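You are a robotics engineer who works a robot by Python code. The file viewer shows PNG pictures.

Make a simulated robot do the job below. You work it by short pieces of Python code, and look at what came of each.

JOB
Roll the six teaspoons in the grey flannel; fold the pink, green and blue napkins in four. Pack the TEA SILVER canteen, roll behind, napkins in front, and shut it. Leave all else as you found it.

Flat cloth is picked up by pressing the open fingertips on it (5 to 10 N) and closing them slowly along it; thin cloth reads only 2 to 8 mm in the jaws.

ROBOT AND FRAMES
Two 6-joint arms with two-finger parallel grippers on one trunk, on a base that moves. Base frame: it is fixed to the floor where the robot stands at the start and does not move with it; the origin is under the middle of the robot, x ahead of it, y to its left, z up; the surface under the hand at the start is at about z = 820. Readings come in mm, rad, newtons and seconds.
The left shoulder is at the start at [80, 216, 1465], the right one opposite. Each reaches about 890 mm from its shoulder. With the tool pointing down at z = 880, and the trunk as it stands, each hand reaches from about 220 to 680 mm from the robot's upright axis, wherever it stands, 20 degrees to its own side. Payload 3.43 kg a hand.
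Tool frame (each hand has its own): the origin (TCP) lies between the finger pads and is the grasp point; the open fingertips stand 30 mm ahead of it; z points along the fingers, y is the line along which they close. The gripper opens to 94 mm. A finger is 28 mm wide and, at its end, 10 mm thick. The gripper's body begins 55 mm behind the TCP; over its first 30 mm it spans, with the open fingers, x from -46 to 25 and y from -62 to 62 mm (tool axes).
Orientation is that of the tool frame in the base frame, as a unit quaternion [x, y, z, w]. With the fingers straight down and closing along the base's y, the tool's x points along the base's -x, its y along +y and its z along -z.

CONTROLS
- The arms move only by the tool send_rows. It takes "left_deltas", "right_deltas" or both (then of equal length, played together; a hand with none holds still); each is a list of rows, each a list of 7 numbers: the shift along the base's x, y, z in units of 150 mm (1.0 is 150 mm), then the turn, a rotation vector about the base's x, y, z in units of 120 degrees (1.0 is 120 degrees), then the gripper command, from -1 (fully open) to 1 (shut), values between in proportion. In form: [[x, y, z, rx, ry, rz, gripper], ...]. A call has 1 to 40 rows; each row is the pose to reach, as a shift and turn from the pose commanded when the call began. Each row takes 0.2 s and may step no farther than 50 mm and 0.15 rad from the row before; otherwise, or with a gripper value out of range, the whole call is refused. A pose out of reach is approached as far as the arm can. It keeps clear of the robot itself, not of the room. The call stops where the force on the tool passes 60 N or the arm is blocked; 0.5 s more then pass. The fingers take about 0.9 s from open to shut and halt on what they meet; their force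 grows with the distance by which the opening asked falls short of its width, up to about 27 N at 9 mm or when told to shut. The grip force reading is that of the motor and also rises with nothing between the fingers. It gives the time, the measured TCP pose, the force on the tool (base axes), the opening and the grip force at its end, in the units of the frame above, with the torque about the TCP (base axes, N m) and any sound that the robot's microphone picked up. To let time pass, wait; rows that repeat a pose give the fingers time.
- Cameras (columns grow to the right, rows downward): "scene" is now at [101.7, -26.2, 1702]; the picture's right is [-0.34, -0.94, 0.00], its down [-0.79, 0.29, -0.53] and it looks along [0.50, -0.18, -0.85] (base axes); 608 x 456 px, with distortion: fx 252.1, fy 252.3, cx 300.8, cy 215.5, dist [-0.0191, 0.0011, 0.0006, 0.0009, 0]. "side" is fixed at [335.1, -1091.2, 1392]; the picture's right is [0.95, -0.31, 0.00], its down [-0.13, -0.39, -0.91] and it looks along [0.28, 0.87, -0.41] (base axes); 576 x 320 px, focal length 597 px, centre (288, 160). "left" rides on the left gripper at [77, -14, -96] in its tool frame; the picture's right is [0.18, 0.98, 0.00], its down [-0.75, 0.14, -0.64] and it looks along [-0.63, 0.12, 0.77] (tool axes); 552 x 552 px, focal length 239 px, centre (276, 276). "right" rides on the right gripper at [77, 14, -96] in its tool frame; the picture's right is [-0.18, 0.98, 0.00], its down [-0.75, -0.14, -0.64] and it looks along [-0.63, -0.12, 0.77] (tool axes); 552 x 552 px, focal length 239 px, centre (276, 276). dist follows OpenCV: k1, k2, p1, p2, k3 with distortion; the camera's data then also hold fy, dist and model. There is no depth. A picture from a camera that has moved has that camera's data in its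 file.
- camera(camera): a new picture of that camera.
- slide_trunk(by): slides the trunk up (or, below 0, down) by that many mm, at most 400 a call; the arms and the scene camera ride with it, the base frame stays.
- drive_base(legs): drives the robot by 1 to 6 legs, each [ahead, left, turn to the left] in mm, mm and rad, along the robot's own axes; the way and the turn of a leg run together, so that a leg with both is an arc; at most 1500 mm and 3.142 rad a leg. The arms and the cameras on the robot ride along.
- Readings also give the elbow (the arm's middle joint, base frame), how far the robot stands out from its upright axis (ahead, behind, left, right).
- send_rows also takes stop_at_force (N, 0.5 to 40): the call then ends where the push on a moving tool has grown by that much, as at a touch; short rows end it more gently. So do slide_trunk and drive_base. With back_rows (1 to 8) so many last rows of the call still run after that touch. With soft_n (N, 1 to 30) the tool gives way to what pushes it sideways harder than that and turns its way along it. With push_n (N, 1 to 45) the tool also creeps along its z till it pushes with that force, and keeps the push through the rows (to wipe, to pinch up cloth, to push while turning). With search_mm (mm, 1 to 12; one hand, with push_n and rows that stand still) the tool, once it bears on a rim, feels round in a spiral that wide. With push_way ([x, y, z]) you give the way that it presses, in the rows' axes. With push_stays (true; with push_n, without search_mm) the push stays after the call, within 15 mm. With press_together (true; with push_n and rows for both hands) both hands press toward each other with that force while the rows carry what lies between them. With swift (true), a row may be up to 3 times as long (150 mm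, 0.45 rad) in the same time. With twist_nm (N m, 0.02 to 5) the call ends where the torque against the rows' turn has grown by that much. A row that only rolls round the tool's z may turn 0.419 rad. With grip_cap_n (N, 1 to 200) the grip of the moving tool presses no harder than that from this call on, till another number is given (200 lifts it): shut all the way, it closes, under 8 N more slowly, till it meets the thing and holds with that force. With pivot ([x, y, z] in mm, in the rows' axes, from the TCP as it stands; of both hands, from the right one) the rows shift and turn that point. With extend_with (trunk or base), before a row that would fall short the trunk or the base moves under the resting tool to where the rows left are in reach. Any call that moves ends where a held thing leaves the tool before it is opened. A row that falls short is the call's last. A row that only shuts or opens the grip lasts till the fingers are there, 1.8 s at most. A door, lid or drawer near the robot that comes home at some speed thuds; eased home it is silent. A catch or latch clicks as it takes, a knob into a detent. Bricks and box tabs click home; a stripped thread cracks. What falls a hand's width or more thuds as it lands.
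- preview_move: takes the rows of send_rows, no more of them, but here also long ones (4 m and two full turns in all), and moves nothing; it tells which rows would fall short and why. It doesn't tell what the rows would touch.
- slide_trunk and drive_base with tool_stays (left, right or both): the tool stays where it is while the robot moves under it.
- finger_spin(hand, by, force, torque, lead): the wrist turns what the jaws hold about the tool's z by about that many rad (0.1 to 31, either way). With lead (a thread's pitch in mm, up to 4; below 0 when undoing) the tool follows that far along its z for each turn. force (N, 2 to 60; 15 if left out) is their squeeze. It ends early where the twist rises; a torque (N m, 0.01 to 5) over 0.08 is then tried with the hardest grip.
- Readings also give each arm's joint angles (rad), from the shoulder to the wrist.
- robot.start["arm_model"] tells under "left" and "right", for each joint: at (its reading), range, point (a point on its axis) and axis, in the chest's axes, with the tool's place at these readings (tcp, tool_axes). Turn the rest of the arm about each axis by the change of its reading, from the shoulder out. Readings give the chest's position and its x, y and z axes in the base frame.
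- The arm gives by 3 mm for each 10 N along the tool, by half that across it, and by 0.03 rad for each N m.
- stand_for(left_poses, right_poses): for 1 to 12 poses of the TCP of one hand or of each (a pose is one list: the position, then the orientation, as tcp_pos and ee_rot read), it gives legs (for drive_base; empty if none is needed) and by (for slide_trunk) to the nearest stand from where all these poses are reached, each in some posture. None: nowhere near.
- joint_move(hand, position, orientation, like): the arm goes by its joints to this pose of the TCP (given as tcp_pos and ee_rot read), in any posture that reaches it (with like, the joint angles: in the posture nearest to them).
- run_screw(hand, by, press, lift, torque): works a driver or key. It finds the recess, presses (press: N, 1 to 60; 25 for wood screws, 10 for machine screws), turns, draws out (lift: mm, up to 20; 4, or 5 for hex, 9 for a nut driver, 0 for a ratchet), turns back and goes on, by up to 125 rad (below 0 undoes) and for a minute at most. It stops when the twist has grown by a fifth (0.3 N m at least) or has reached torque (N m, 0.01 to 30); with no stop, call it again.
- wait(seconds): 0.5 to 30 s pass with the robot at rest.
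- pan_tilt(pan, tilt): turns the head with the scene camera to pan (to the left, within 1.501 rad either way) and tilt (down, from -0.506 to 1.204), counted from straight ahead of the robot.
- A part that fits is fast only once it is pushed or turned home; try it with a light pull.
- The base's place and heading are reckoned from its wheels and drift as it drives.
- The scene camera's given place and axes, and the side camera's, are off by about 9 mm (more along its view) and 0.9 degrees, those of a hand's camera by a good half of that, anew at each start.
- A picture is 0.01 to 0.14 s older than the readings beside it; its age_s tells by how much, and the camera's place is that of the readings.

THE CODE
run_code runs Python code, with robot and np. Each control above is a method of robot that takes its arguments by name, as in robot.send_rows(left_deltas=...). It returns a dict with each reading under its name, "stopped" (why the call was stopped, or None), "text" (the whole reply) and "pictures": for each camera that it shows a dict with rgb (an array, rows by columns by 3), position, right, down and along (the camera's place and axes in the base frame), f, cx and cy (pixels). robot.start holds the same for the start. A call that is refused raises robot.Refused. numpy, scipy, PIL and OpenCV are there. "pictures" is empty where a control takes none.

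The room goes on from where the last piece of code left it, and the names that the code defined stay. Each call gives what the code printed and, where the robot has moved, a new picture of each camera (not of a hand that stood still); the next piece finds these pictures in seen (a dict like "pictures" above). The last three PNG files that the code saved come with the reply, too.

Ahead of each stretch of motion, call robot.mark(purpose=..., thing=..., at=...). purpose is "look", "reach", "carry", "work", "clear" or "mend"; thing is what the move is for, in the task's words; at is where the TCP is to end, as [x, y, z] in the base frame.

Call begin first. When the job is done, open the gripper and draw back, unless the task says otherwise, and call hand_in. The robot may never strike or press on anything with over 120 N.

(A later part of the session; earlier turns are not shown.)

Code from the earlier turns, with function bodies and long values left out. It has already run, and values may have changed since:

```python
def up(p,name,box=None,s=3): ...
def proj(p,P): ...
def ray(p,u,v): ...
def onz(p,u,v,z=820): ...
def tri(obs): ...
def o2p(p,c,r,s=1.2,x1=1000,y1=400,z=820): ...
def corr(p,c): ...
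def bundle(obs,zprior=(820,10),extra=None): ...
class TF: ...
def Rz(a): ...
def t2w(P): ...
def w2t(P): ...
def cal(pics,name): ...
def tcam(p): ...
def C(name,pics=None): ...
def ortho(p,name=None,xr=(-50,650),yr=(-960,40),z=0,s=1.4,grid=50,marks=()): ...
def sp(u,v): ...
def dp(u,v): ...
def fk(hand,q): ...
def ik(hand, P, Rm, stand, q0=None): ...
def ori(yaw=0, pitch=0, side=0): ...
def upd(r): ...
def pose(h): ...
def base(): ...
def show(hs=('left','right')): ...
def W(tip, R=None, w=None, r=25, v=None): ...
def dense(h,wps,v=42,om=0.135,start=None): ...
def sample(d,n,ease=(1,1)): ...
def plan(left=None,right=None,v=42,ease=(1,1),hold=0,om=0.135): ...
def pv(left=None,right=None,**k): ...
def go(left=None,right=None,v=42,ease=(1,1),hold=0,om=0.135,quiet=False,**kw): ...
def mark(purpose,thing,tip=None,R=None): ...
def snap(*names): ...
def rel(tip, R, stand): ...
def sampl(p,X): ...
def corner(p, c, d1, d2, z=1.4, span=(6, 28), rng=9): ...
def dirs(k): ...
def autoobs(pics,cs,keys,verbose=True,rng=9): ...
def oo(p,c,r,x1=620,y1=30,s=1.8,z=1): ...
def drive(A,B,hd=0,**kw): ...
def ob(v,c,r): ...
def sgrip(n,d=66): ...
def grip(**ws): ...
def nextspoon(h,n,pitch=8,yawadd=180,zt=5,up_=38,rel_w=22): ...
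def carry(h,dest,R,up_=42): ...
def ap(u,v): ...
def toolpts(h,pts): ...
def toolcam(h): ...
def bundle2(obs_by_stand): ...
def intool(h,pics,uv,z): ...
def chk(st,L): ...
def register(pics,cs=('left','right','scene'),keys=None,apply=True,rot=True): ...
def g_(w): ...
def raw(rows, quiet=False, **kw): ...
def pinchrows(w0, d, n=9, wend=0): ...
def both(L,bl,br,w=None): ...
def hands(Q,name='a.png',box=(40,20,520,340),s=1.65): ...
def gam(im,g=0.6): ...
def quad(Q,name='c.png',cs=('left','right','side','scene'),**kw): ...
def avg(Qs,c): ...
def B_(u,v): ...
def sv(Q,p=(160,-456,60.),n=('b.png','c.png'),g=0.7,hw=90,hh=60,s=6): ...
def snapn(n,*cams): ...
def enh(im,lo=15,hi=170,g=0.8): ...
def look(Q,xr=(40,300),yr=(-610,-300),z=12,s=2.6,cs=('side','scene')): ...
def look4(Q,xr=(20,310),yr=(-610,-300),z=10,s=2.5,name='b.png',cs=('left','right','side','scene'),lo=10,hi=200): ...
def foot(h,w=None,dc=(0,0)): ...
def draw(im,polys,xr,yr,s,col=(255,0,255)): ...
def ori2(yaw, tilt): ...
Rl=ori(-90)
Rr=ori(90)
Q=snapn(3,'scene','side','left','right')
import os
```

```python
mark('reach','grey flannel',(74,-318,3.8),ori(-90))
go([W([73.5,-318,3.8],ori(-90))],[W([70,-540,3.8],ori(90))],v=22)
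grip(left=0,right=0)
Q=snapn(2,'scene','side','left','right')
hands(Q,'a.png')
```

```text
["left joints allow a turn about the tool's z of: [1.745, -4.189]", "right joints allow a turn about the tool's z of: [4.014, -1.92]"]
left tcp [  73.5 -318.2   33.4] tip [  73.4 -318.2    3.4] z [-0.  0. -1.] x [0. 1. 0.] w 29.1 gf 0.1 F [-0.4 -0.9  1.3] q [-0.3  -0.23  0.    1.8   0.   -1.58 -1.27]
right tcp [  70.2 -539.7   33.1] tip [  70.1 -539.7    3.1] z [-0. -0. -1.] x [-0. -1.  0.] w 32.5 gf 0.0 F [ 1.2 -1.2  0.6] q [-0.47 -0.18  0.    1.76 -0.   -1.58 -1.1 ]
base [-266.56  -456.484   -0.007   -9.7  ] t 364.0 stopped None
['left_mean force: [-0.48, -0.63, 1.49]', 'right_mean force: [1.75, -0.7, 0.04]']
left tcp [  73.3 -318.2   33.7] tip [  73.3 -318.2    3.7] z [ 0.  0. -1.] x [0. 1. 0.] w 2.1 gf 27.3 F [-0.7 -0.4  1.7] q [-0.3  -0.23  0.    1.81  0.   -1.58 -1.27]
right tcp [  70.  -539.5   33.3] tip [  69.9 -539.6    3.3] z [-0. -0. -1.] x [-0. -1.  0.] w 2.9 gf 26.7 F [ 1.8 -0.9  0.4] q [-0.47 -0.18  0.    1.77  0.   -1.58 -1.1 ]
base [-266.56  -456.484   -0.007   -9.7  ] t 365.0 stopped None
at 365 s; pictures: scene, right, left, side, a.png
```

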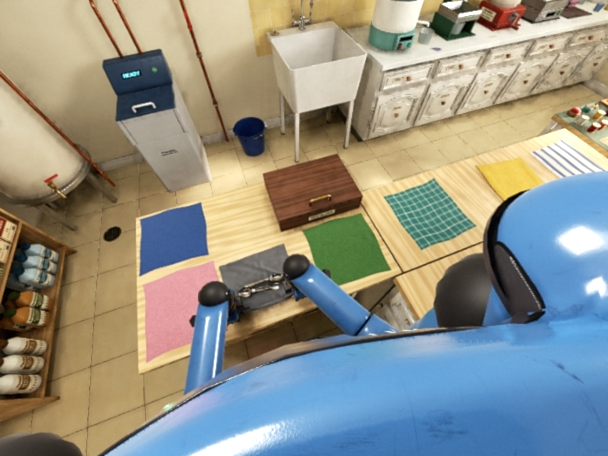

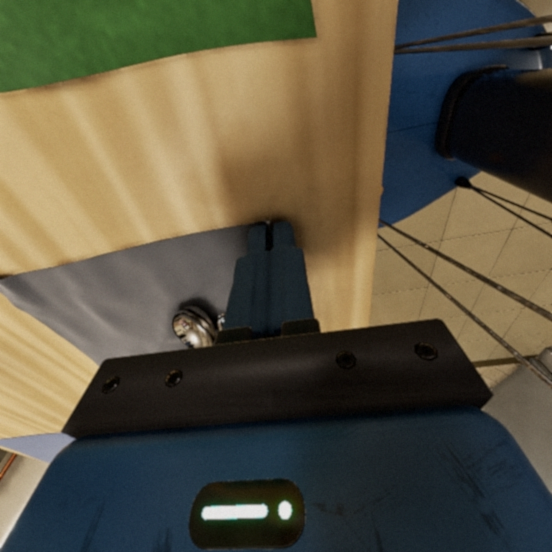

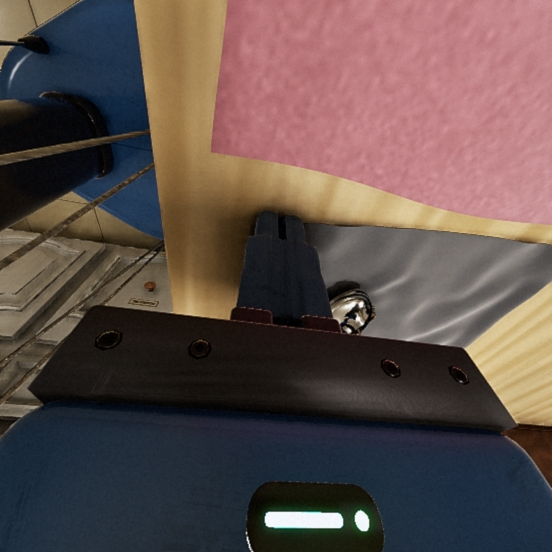

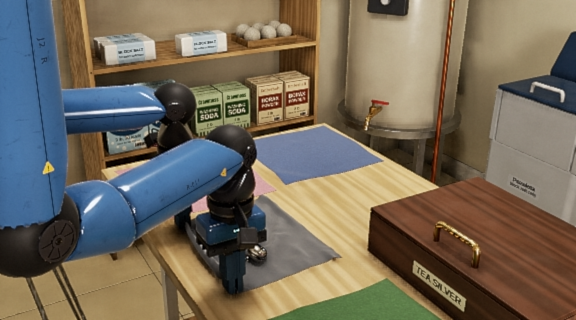

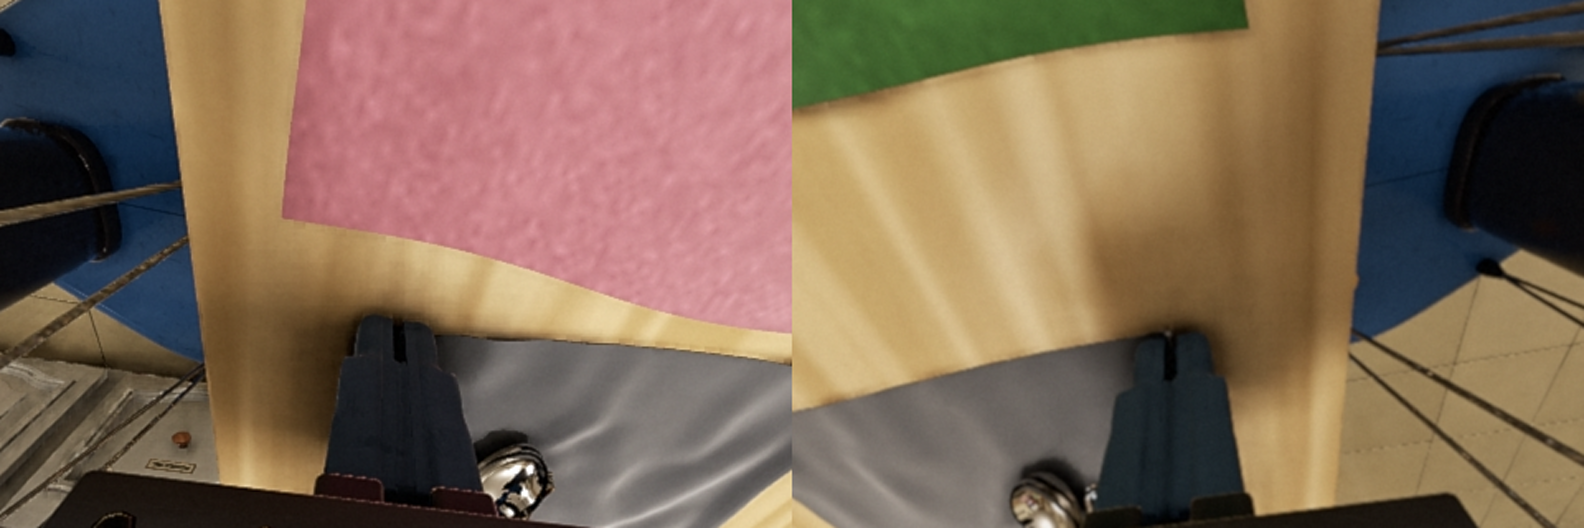

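```python
mark('work','roll the teaspoons in the grey flannel',(118,-316,48),ori(-90))
L=[W([78,-317.5,22],ori(-90,3),r=10),W([94,-316.5,41],ori(-90,8),r=10),W([118,-316,48],ori(-90,14))]
R=[W([76,-540,22],ori(90,3),r=10),W([93,-540.5,42],ori(90,8),r=10),W([118,-541,49],ori(90,14))]
print(pv(L,R)['text'][:200])
go(L,R,v=14)
Q=snapn(2,'scene','side','left','right')
hands(Q,'a.png')
up(Q['side']['rgb'],'b.png',(150,150,370,310),5)
up(Q['scene']['rgb'],'c.png',(190,230,330,330),7)
```

```text
2 rows: every row is in reach
every row is in reach
["left joints allow a turn about the tool's z of: [1.745, -4.189]", "right joints allow a turn about the tool's z of: [4.014, -1.92]"]
left tcp [ 110.8 -316.1   77.1] tip [ 118. -316.   48.] z [ 0.24  0.   -0.97] x [-0.  1.  0.] w 2.1 gf 26.8 F [-1.6 -1.2  0.6] q [-0.31 -0.27  0.    1.96 -0.08 -1.46 -1.25]
right tcp [ 110.  -540.9   78. ] tip [ 117.4 -541.    48.9] z [ 0.25 -0.   -0.97] x [-0. -1.  0.] w 2.9 gf 26.9 F [ 1.  -0.1 -0.1] q [-0.48 -0.22  0.    1.92 -0.12 -1.47 -1.09]
base [-266.56  -456.484   -0.007   -9.7  ] t 366.8 stopped None
at 367 s; pictures: scene, right, left, side, a.png, b.png, c.png
```

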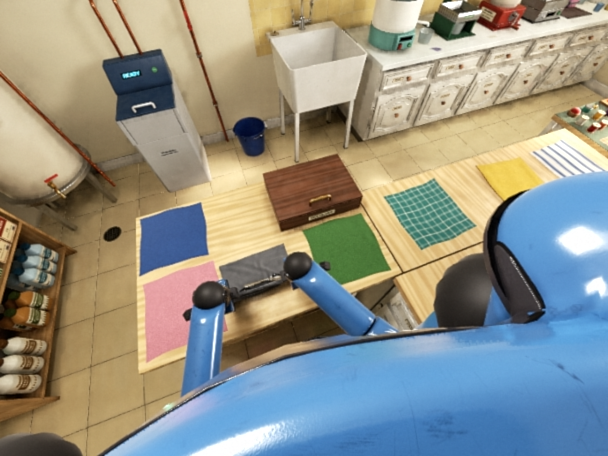

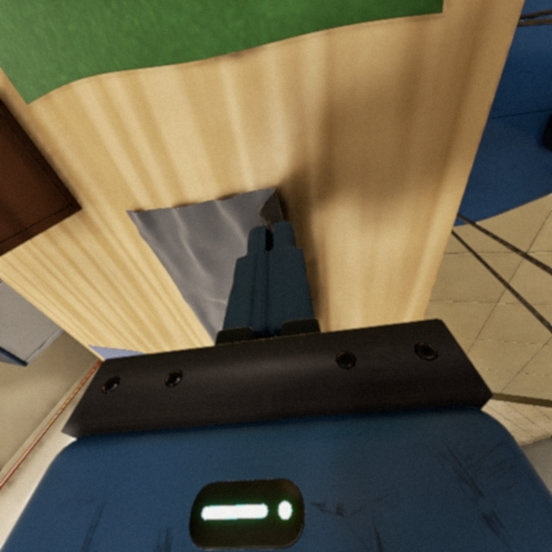

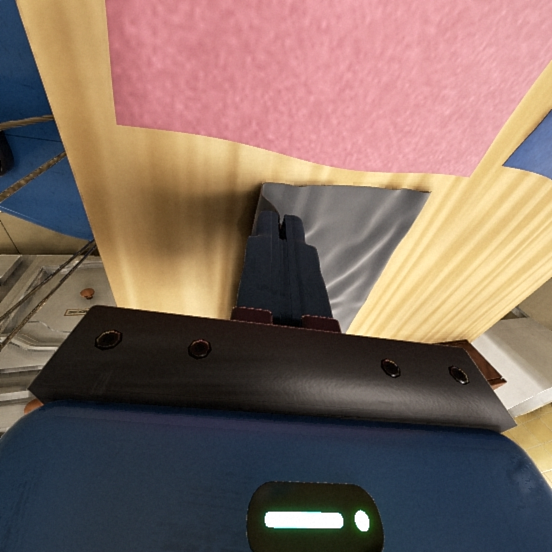

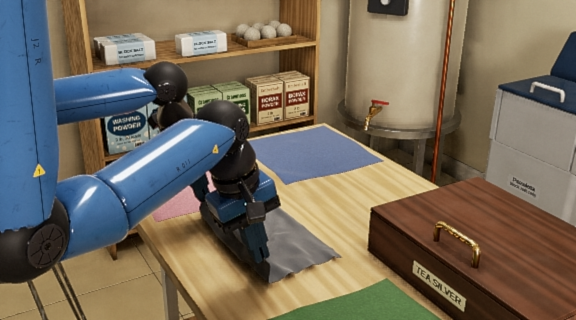

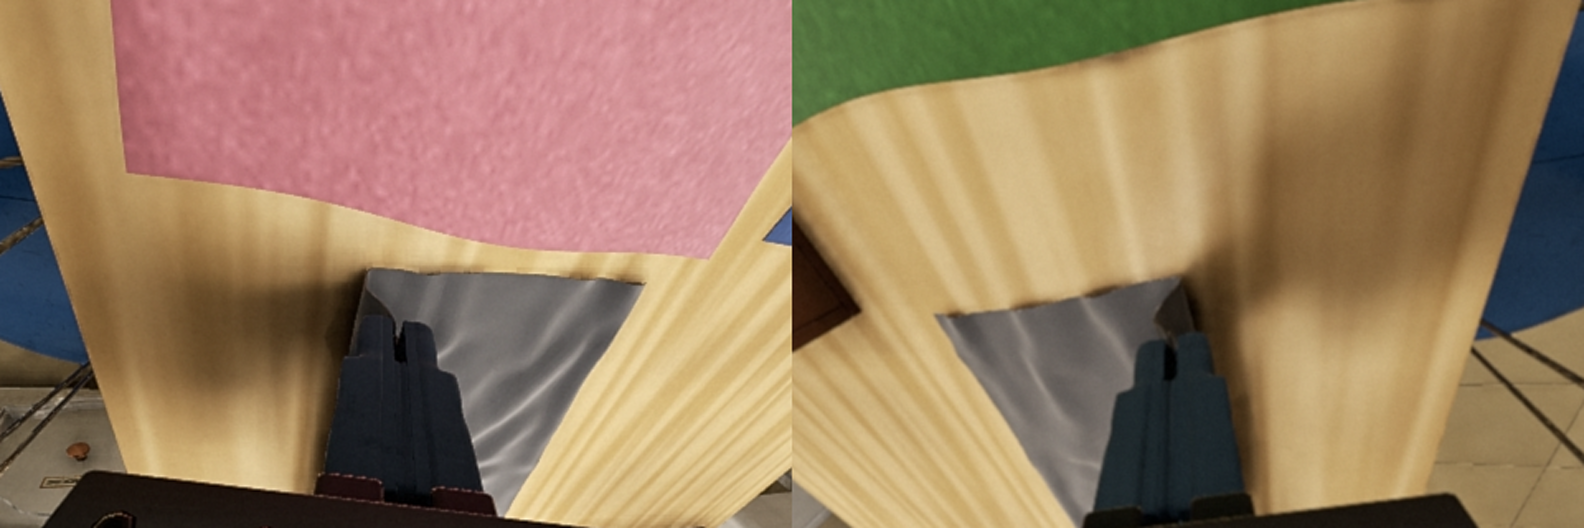

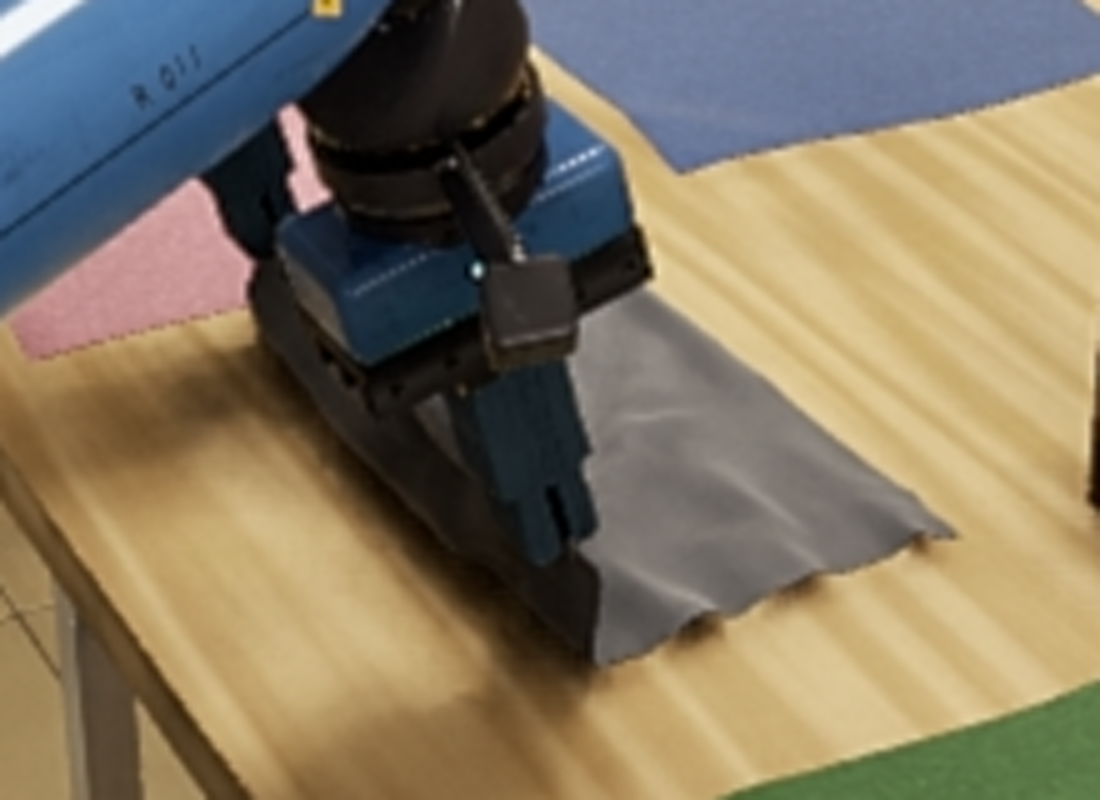

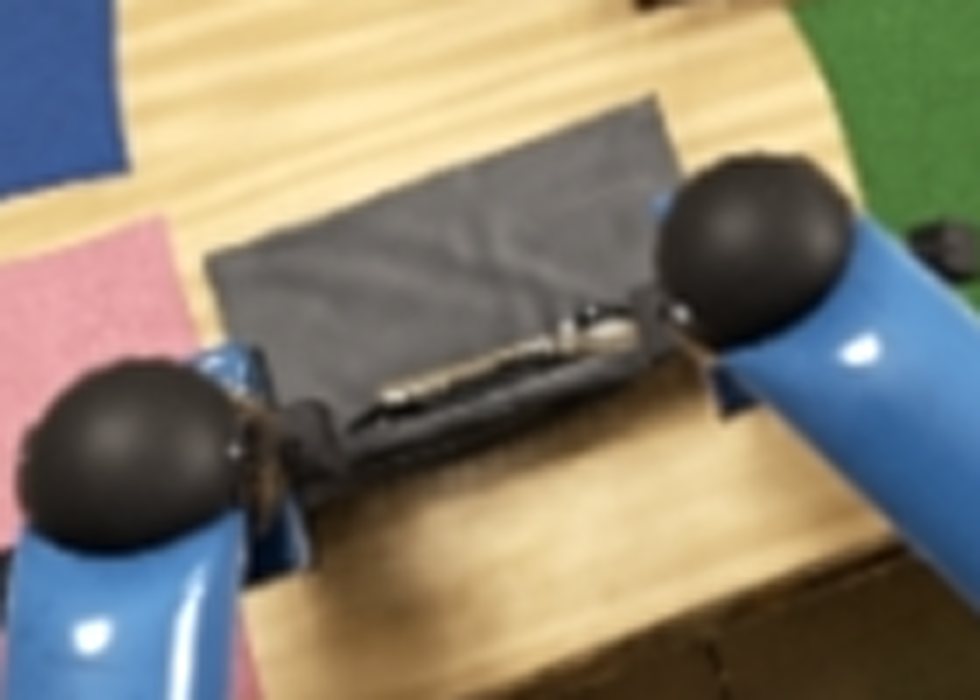

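```python
mark('work','roll the teaspoons in the grey flannel',(168,-316,30),ori(-90))
L=[W([146,-316,45],ori(-90,14),r=12),W([168,-316,30],ori(-90,10))]
R=[W([146,-541,46],ori(90,14),r=12),W([169,-541,30],ori(90,10))]
go(L,R,v=12)
Q=snapn(2,'scene','side','left','right')
hands(Q,'a.png')
up(Q['side']['rgb'],'b.png',(150,150,370,310),5)
up(Q['scene']['rgb'],'c.png',(190,230,330,330),7)
```

```text
["left joints allow a turn about the tool's z of: [1.571, -4.189]", "right joints allow a turn about the tool's z of: [4.189, -1.745]"]
left tcp [ 163.1 -316.7   59.6] tip [ 168.4 -316.6   30.1] z [ 0.18  0.   -0.98] x [-0.  1.  0.] w 2.1 gf 27.7 F [-0.4 -1.  -0.3] q [-0.25 -0.1   0.    1.75 -0.05 -1.48 -1.32]
right tcp [ 163.6 -541.6   59.8] tip [ 168.8 -541.4   30.3] z [ 0.17  0.   -0.98] x [ 0. -1. -0.] w 2.9 gf 26.9 F [-0.3  0.9  0.2] q [-0.38 -0.05  0.    1.7  -0.06 -1.49 -1.19]
base [-266.56  -456.484   -0.007   -9.7  ] t 368.8 stopped None
at 369 s; pictures: scene, right, left, side, a.png, b.png, c.png
```

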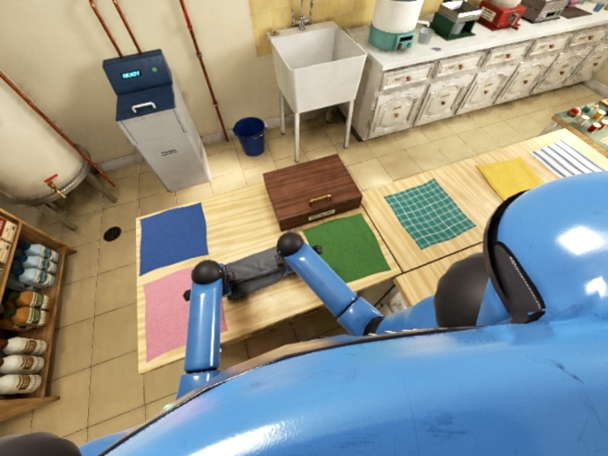

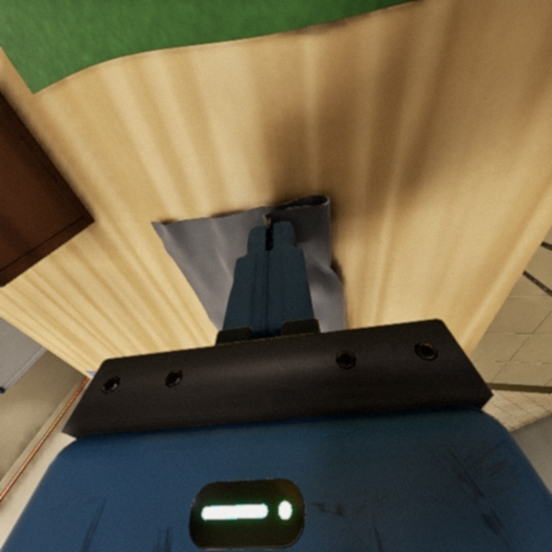

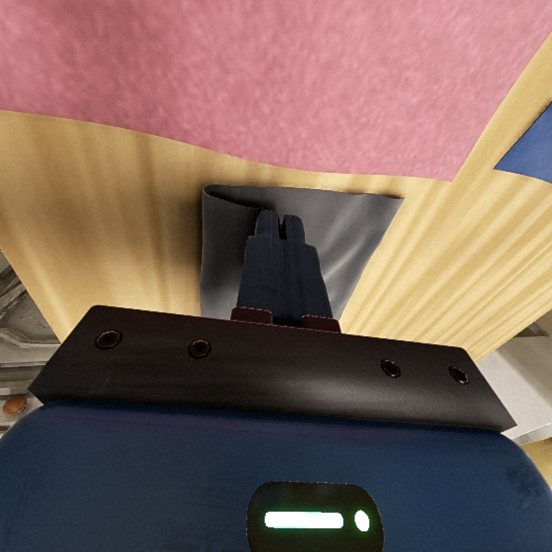

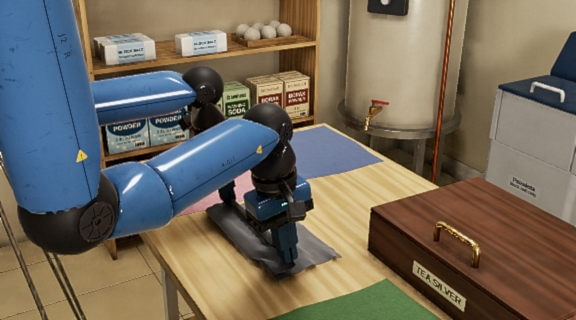

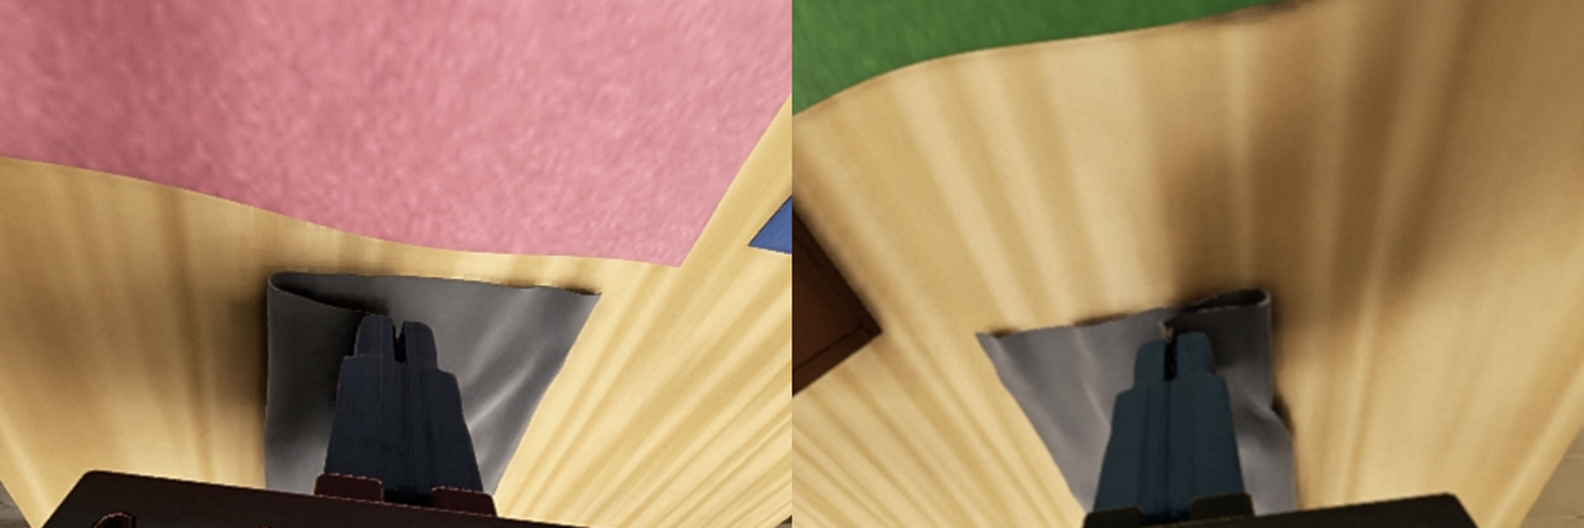

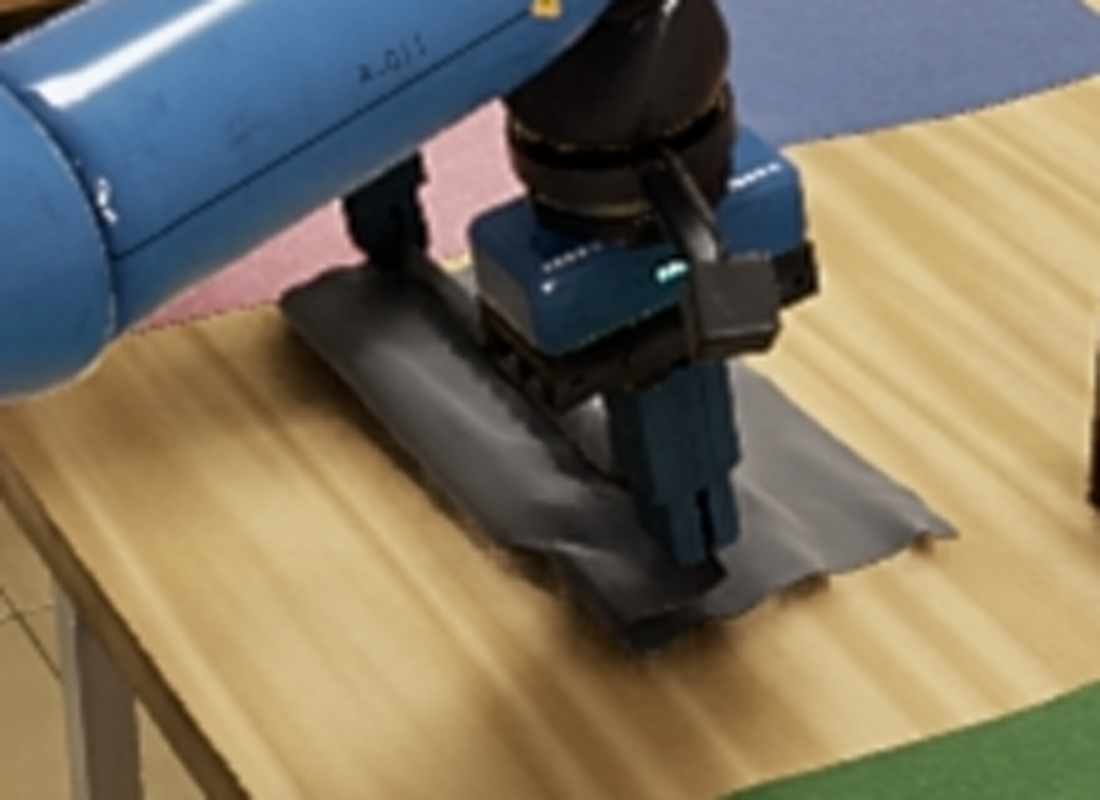

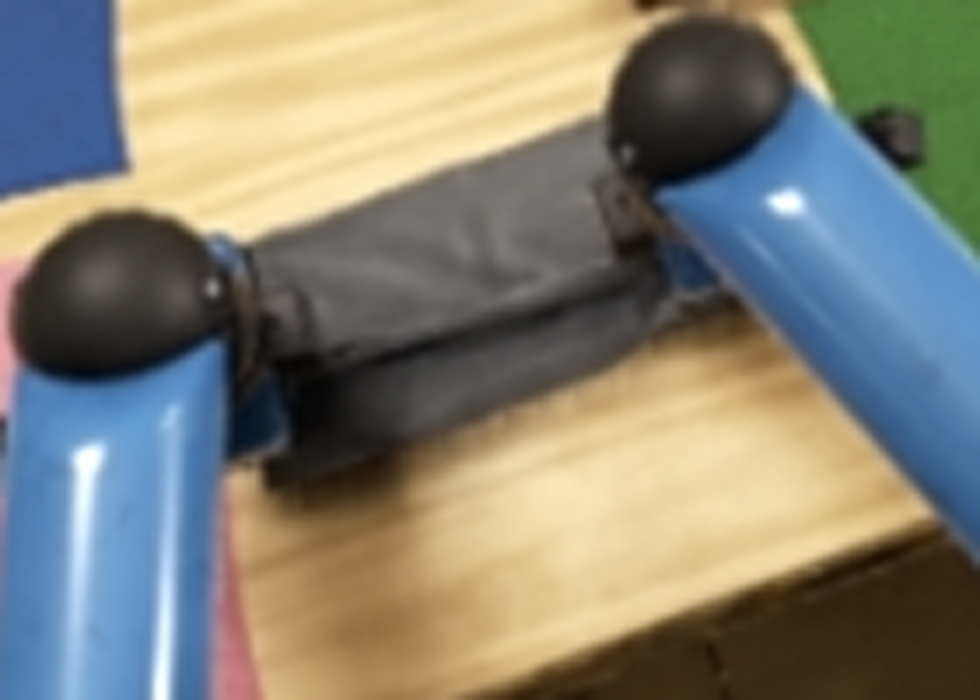

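```python
Q=snapn(4,'scene','side','left','right')
look4(Q,(80,300),(-590,-270),12,2.6,'b.png')
```

```text
at 369 s; pictures: b.png
```

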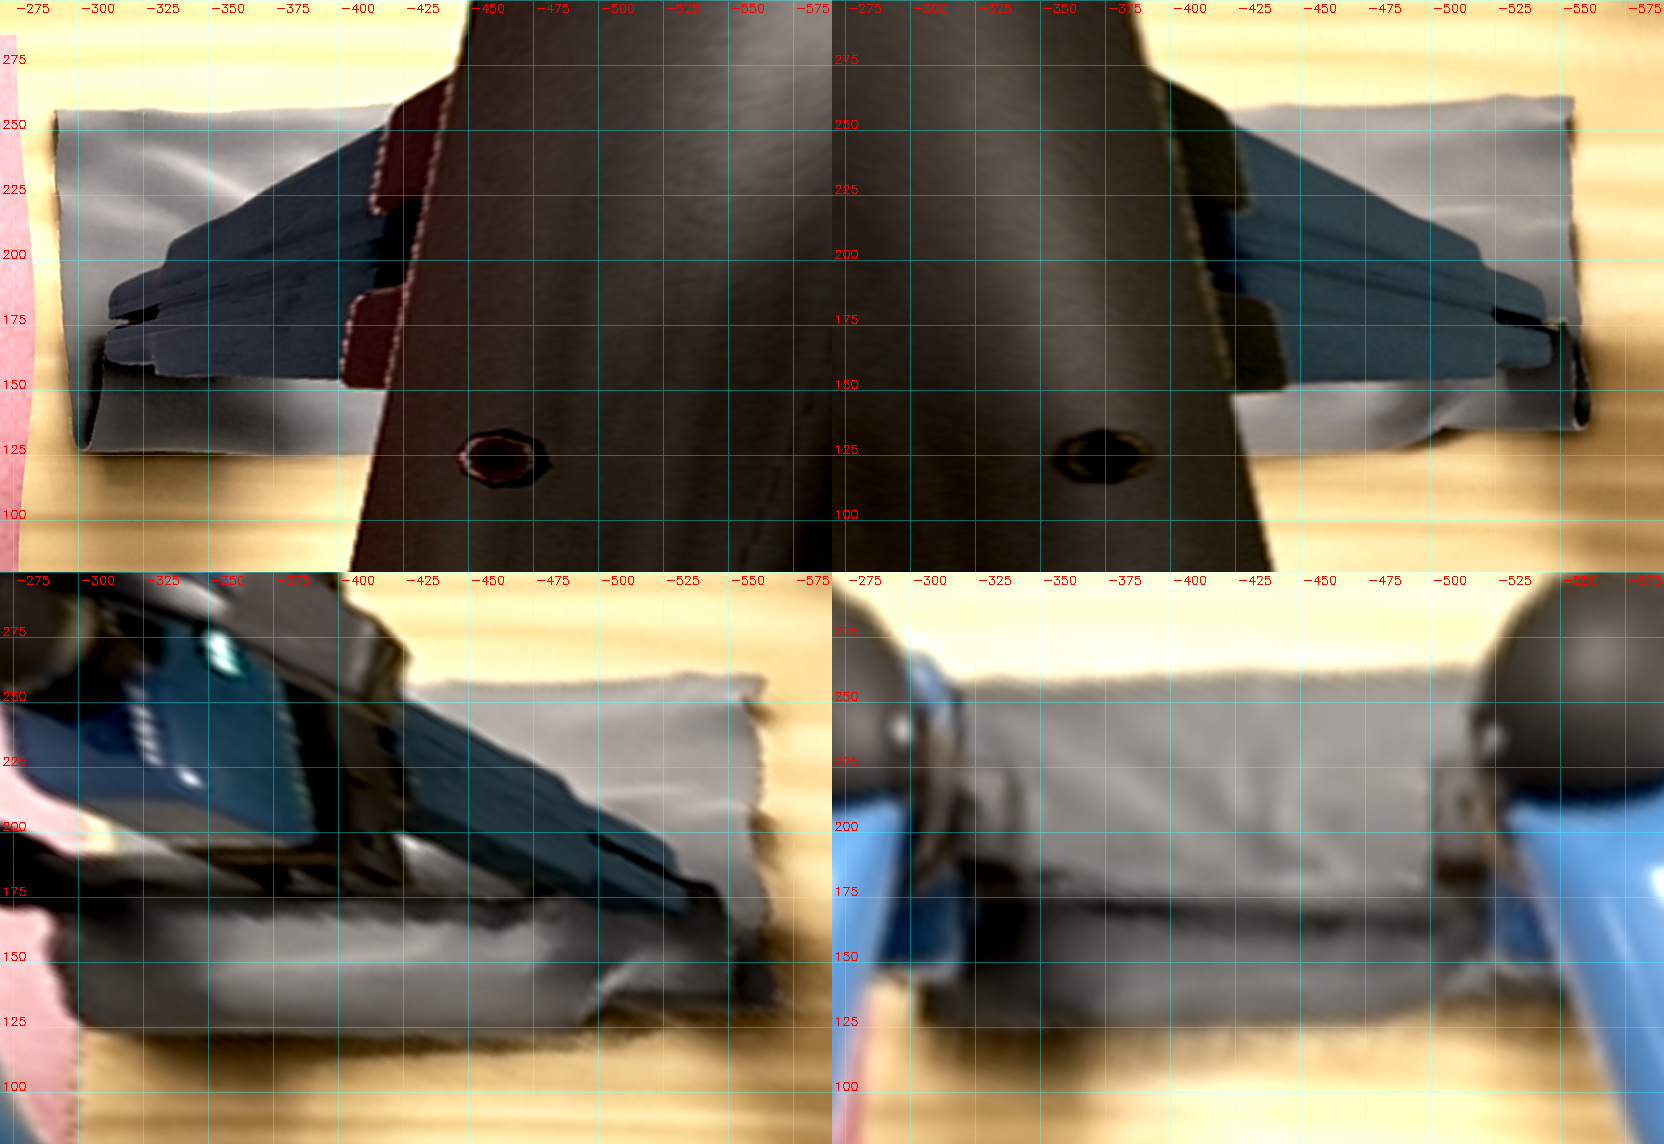

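```python
mark('work','roll the teaspoons in the grey flannel',(177,-316,8),ori(-90))
L=[W([176,-316,20],ori(-90,5),r=6),W([177,-316,8],ori(-90,0))]
R=[W([177,-541,20],ori(90,5),r=6),W([179,-541,8],ori(90,0))]
go(L,R,v=9)
Q=snapn(3,'scene','side','left','right')
look4(Q,(80,300),(-590,-270),12,2.6,'b.png')
up(Q['side']['rgb'],'a.png',(150,150,370,310),5)
```

```text
["left joints allow a turn about the tool's z of: [1.571, -4.363]", "right joints allow a turn about the tool's z of: [4.189, -1.745]"]
left tcp [ 176.9 -316.    38.4] tip [ 176.9 -316.1    8.4] z [-0. -0. -1.] x [ 0.  1. -0.] w 2.1 gf 27.0 F [-0.  -2.  -0.1] q [-0.21  0.04  0.    1.55  0.   -1.59 -1.36]
right tcp [ 179.4 -540.9   38.9] tip [ 179.5 -540.9    8.9] z [ 0. -0. -1.] x [ 0. -1.  0.] w 2.9 gf 27.1 F [0.4 1.  1.6] q [-0.34  0.09  0.    1.49 -0.   -1.58 -1.24]
base [-266.56  -456.484   -0.007   -9.7  ] t 370.1 stopped None
at 370 s; pictures: scene, right, left, side, b.png, a.png
```

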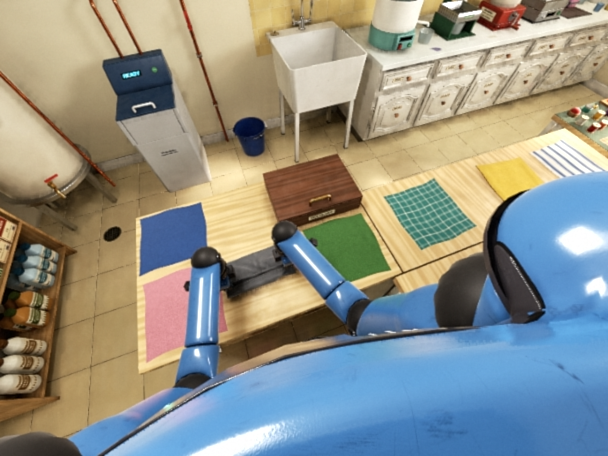

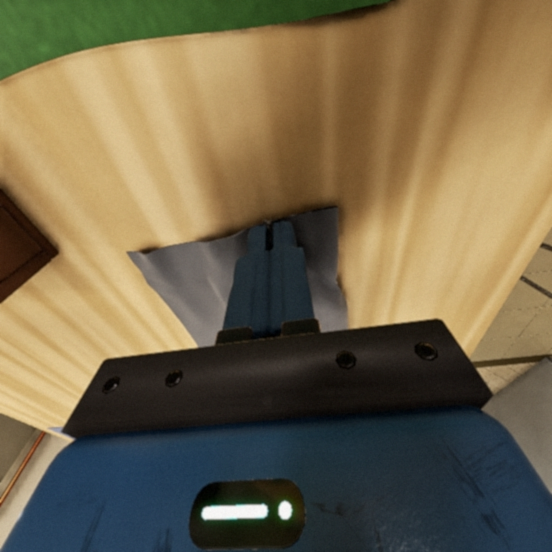

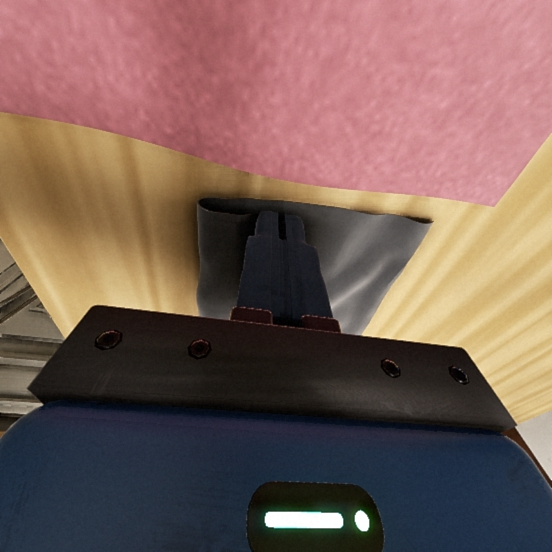

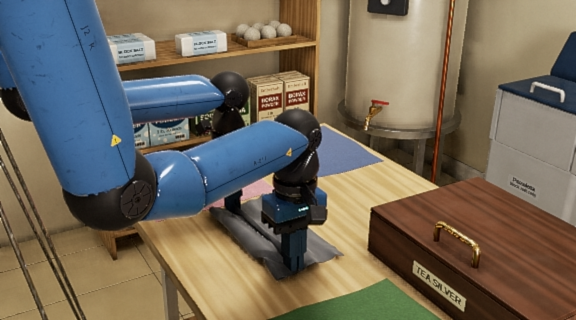

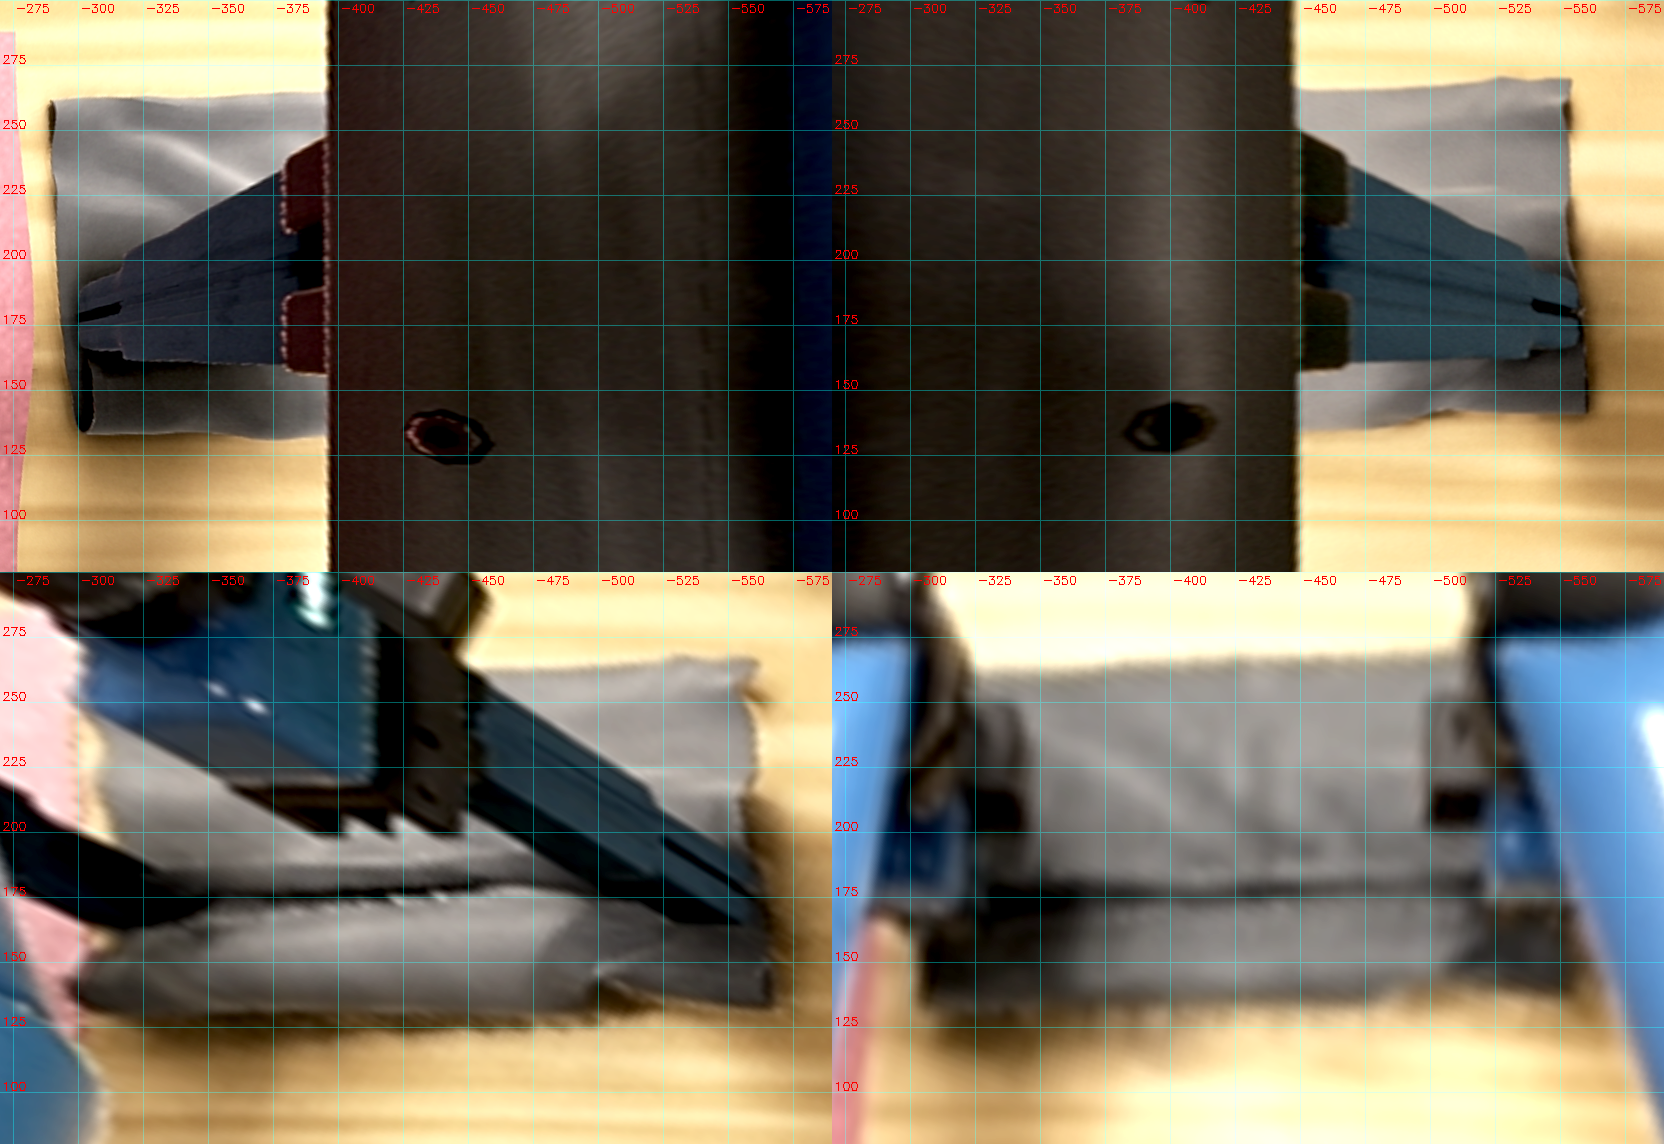

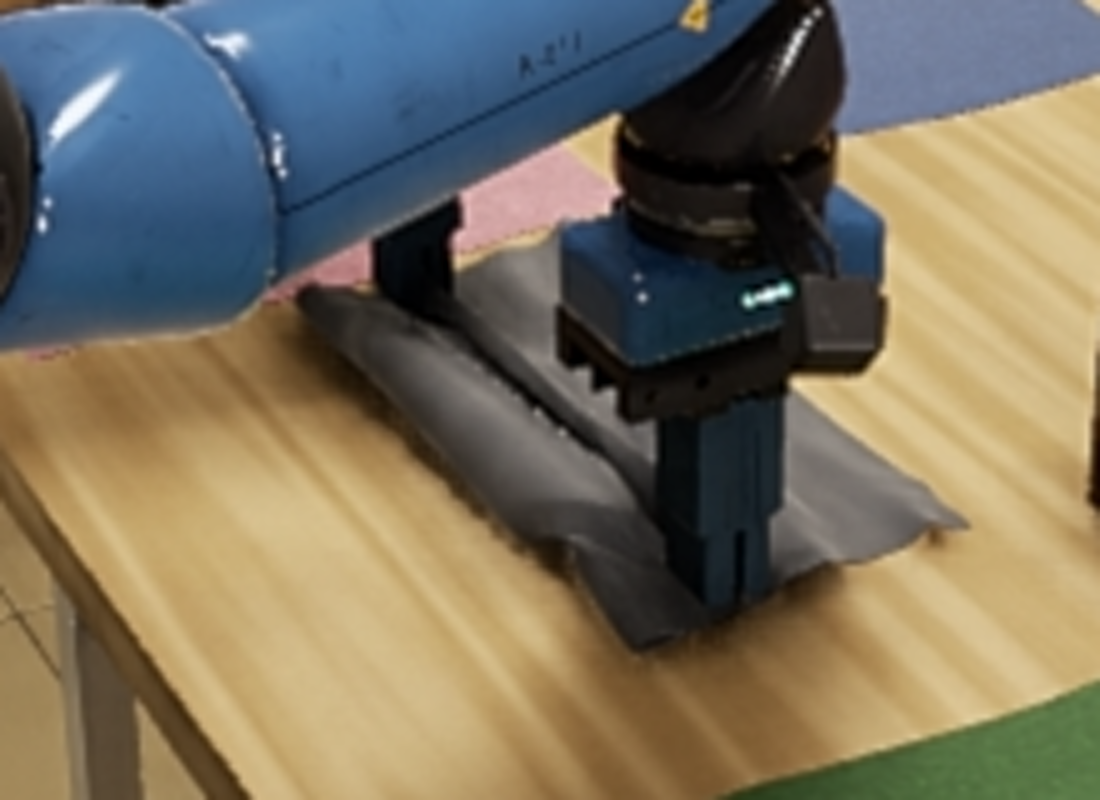

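```python
Q=snapn(8,'scene','side')
up(gam(Q['side']['rgb'],0.7) if gam.__code__.co_argcount>1 else Q['side']['rgb'],'a.png',(205,195,315,285),11)
up(Q['scene']['rgb'],'b.png',(215,240,305,310),12)
```

```text
at 370 s; pictures: a.png, b.png
```

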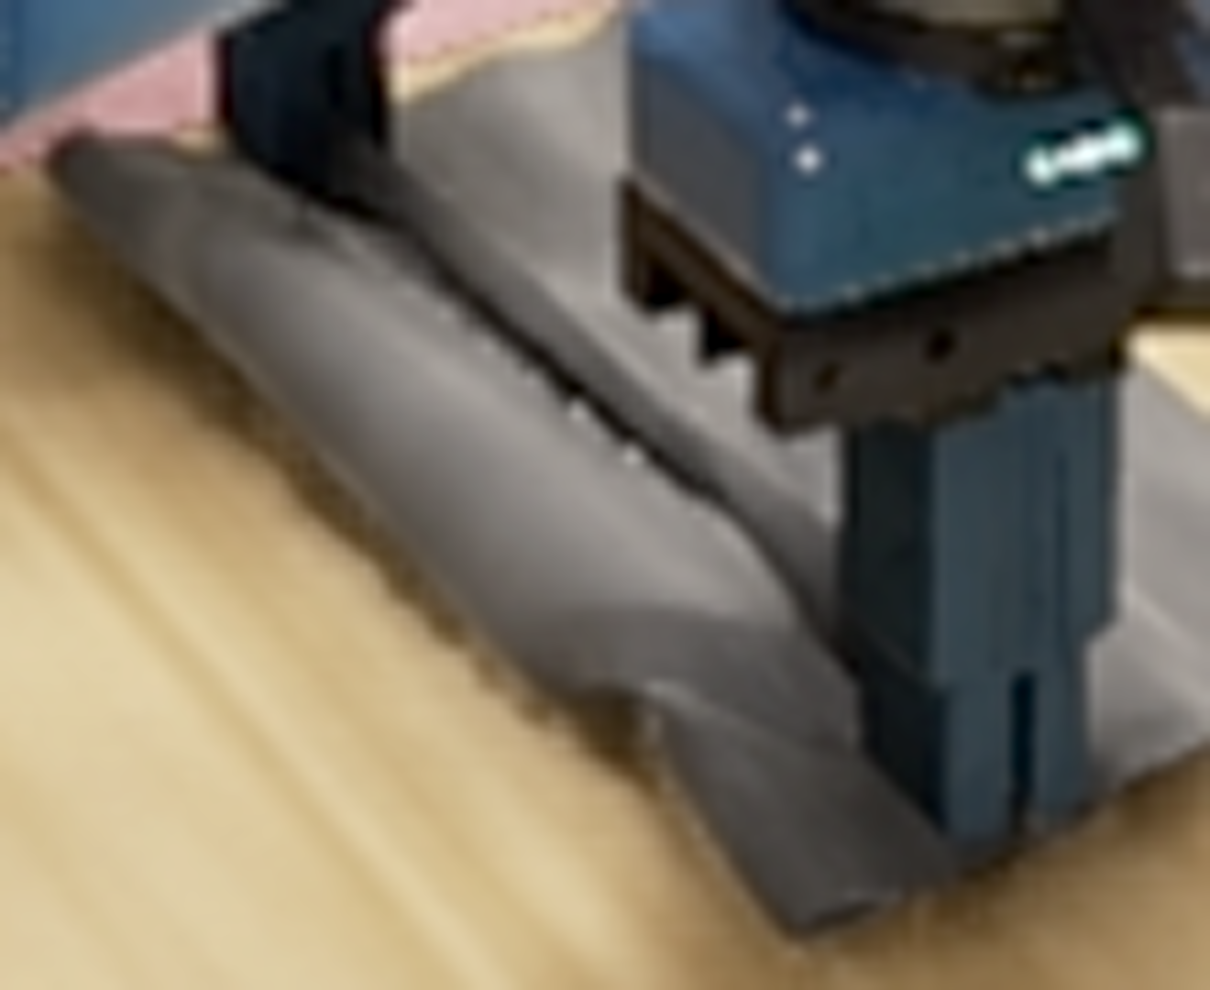

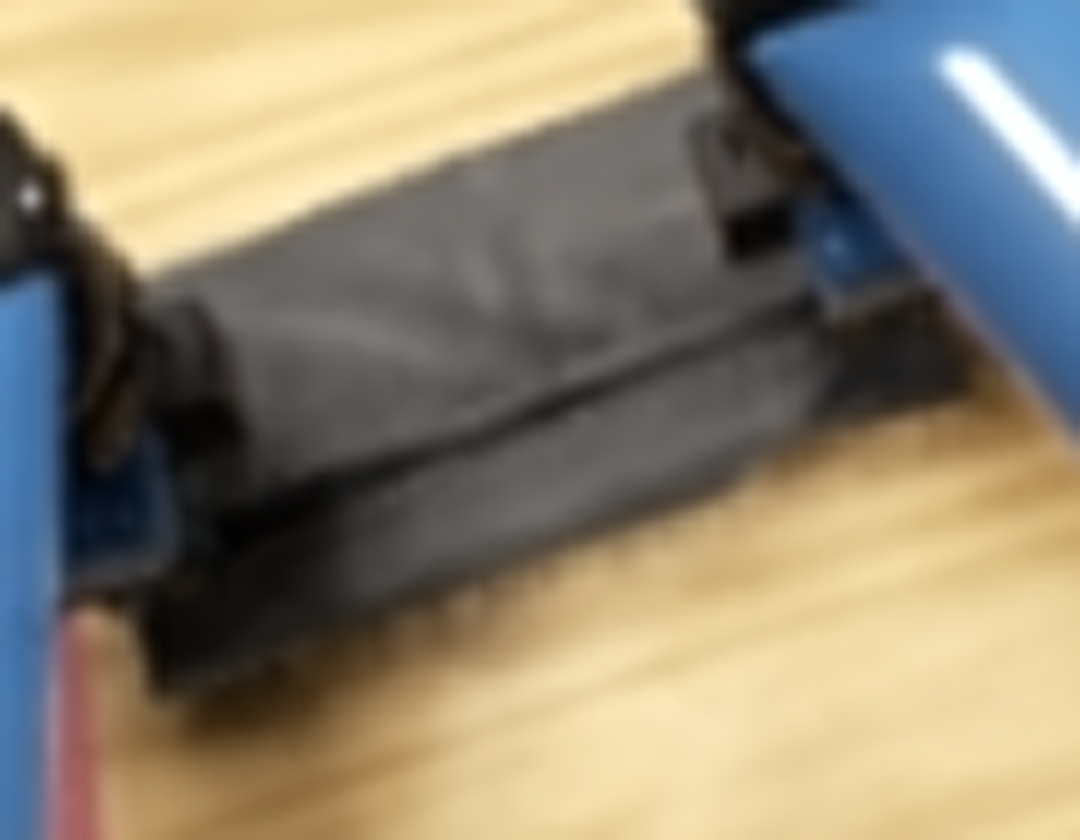

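```python
mark('clear','grey flannel',(177,-316,8),ori(-90))
grip(left=15,right=15)
mark('reach','far corners of the grey flannel',(250,-310,45),ori(-45))
L=[W([178,-315,36],ori(-90),15,r=12),W([246,-312,48],ori(-45),22)]
R=[W([180,-542,36],ori(90),15,r=12),W([254,-530,48],ori(45),22)]
print(pv(L,R)['text'][:200])
go(L,R,v=28)
Q=snapn(3,'scene','side','left','right')
look4(Q,(100,320),(-590,-270),2,2.6,'b.png')
hands(Q,'a.png')
up(Q['side']['rgb'],'c.png',(170,150,390,310),5)
```

```text
['left_mean force: [0.29, -1.34, -0.43]', 'right_mean force: [-0.01, 0.74, 0.86]']
left tcp [ 177.3 -316.    38.1] tip [ 177.  -316.     8.1] z [-0.01 -0.   -1.  ] x [ 0.  1. -0.] w 15.1 gf 0.0 F [ 0.1 -0.9 -0.6] q [-0.21  0.05  0.    1.54  0.   -1.6  -1.36]
right tcp [ 179.6 -540.9   38.1] tip [ 179.6 -541.     8.1] z [ 0. -0. -1.] x [ 0. -1.  0.] w 14.8 gf 0.0 F [0.3 1.2 0.2] q [-0.34  0.09  0.    1.49 -0.   -1.58 -1.24]
base [-266.56  -456.484   -0.007   -9.7  ] t 370.9 stopped None
8 rows: every row is in reach
every row is in reach
["left joints allow a turn about the tool's z of: [2.269, -3.491]", "right joints allow a turn about the tool's z of: [3.491, -2.443]"]
left tcp [ 246.  -311.8   78.1] tip [ 246.1 -311.7   48.1] z [ 0.  0. -1.] x [-0.71  0.71 -0.  ] w 21.1 gf 0.1 F [-1.3 -1.1 -1. ] q [-0.17  0.23  0.    1.44 -0.   -1.66 -0.61]
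right tcp [ 253.8 -530.1   77.7] tip [ 253.7 -530.2   47.7] z [-0.01 -0.   -1.  ] x [-0.71 -0.71  0.01] w 20.0 gf 0.1 F [-0.2  0.2 -0.1] q [-0.31  0.3   0.    1.33  0.   -1.64 -0.48]
base [-266.56  -456.484   -0.007   -9.7  ] t 373.3 stopped None
at 373 s; pictures: scene, right, left, side, b.png, a.png, c.png
```

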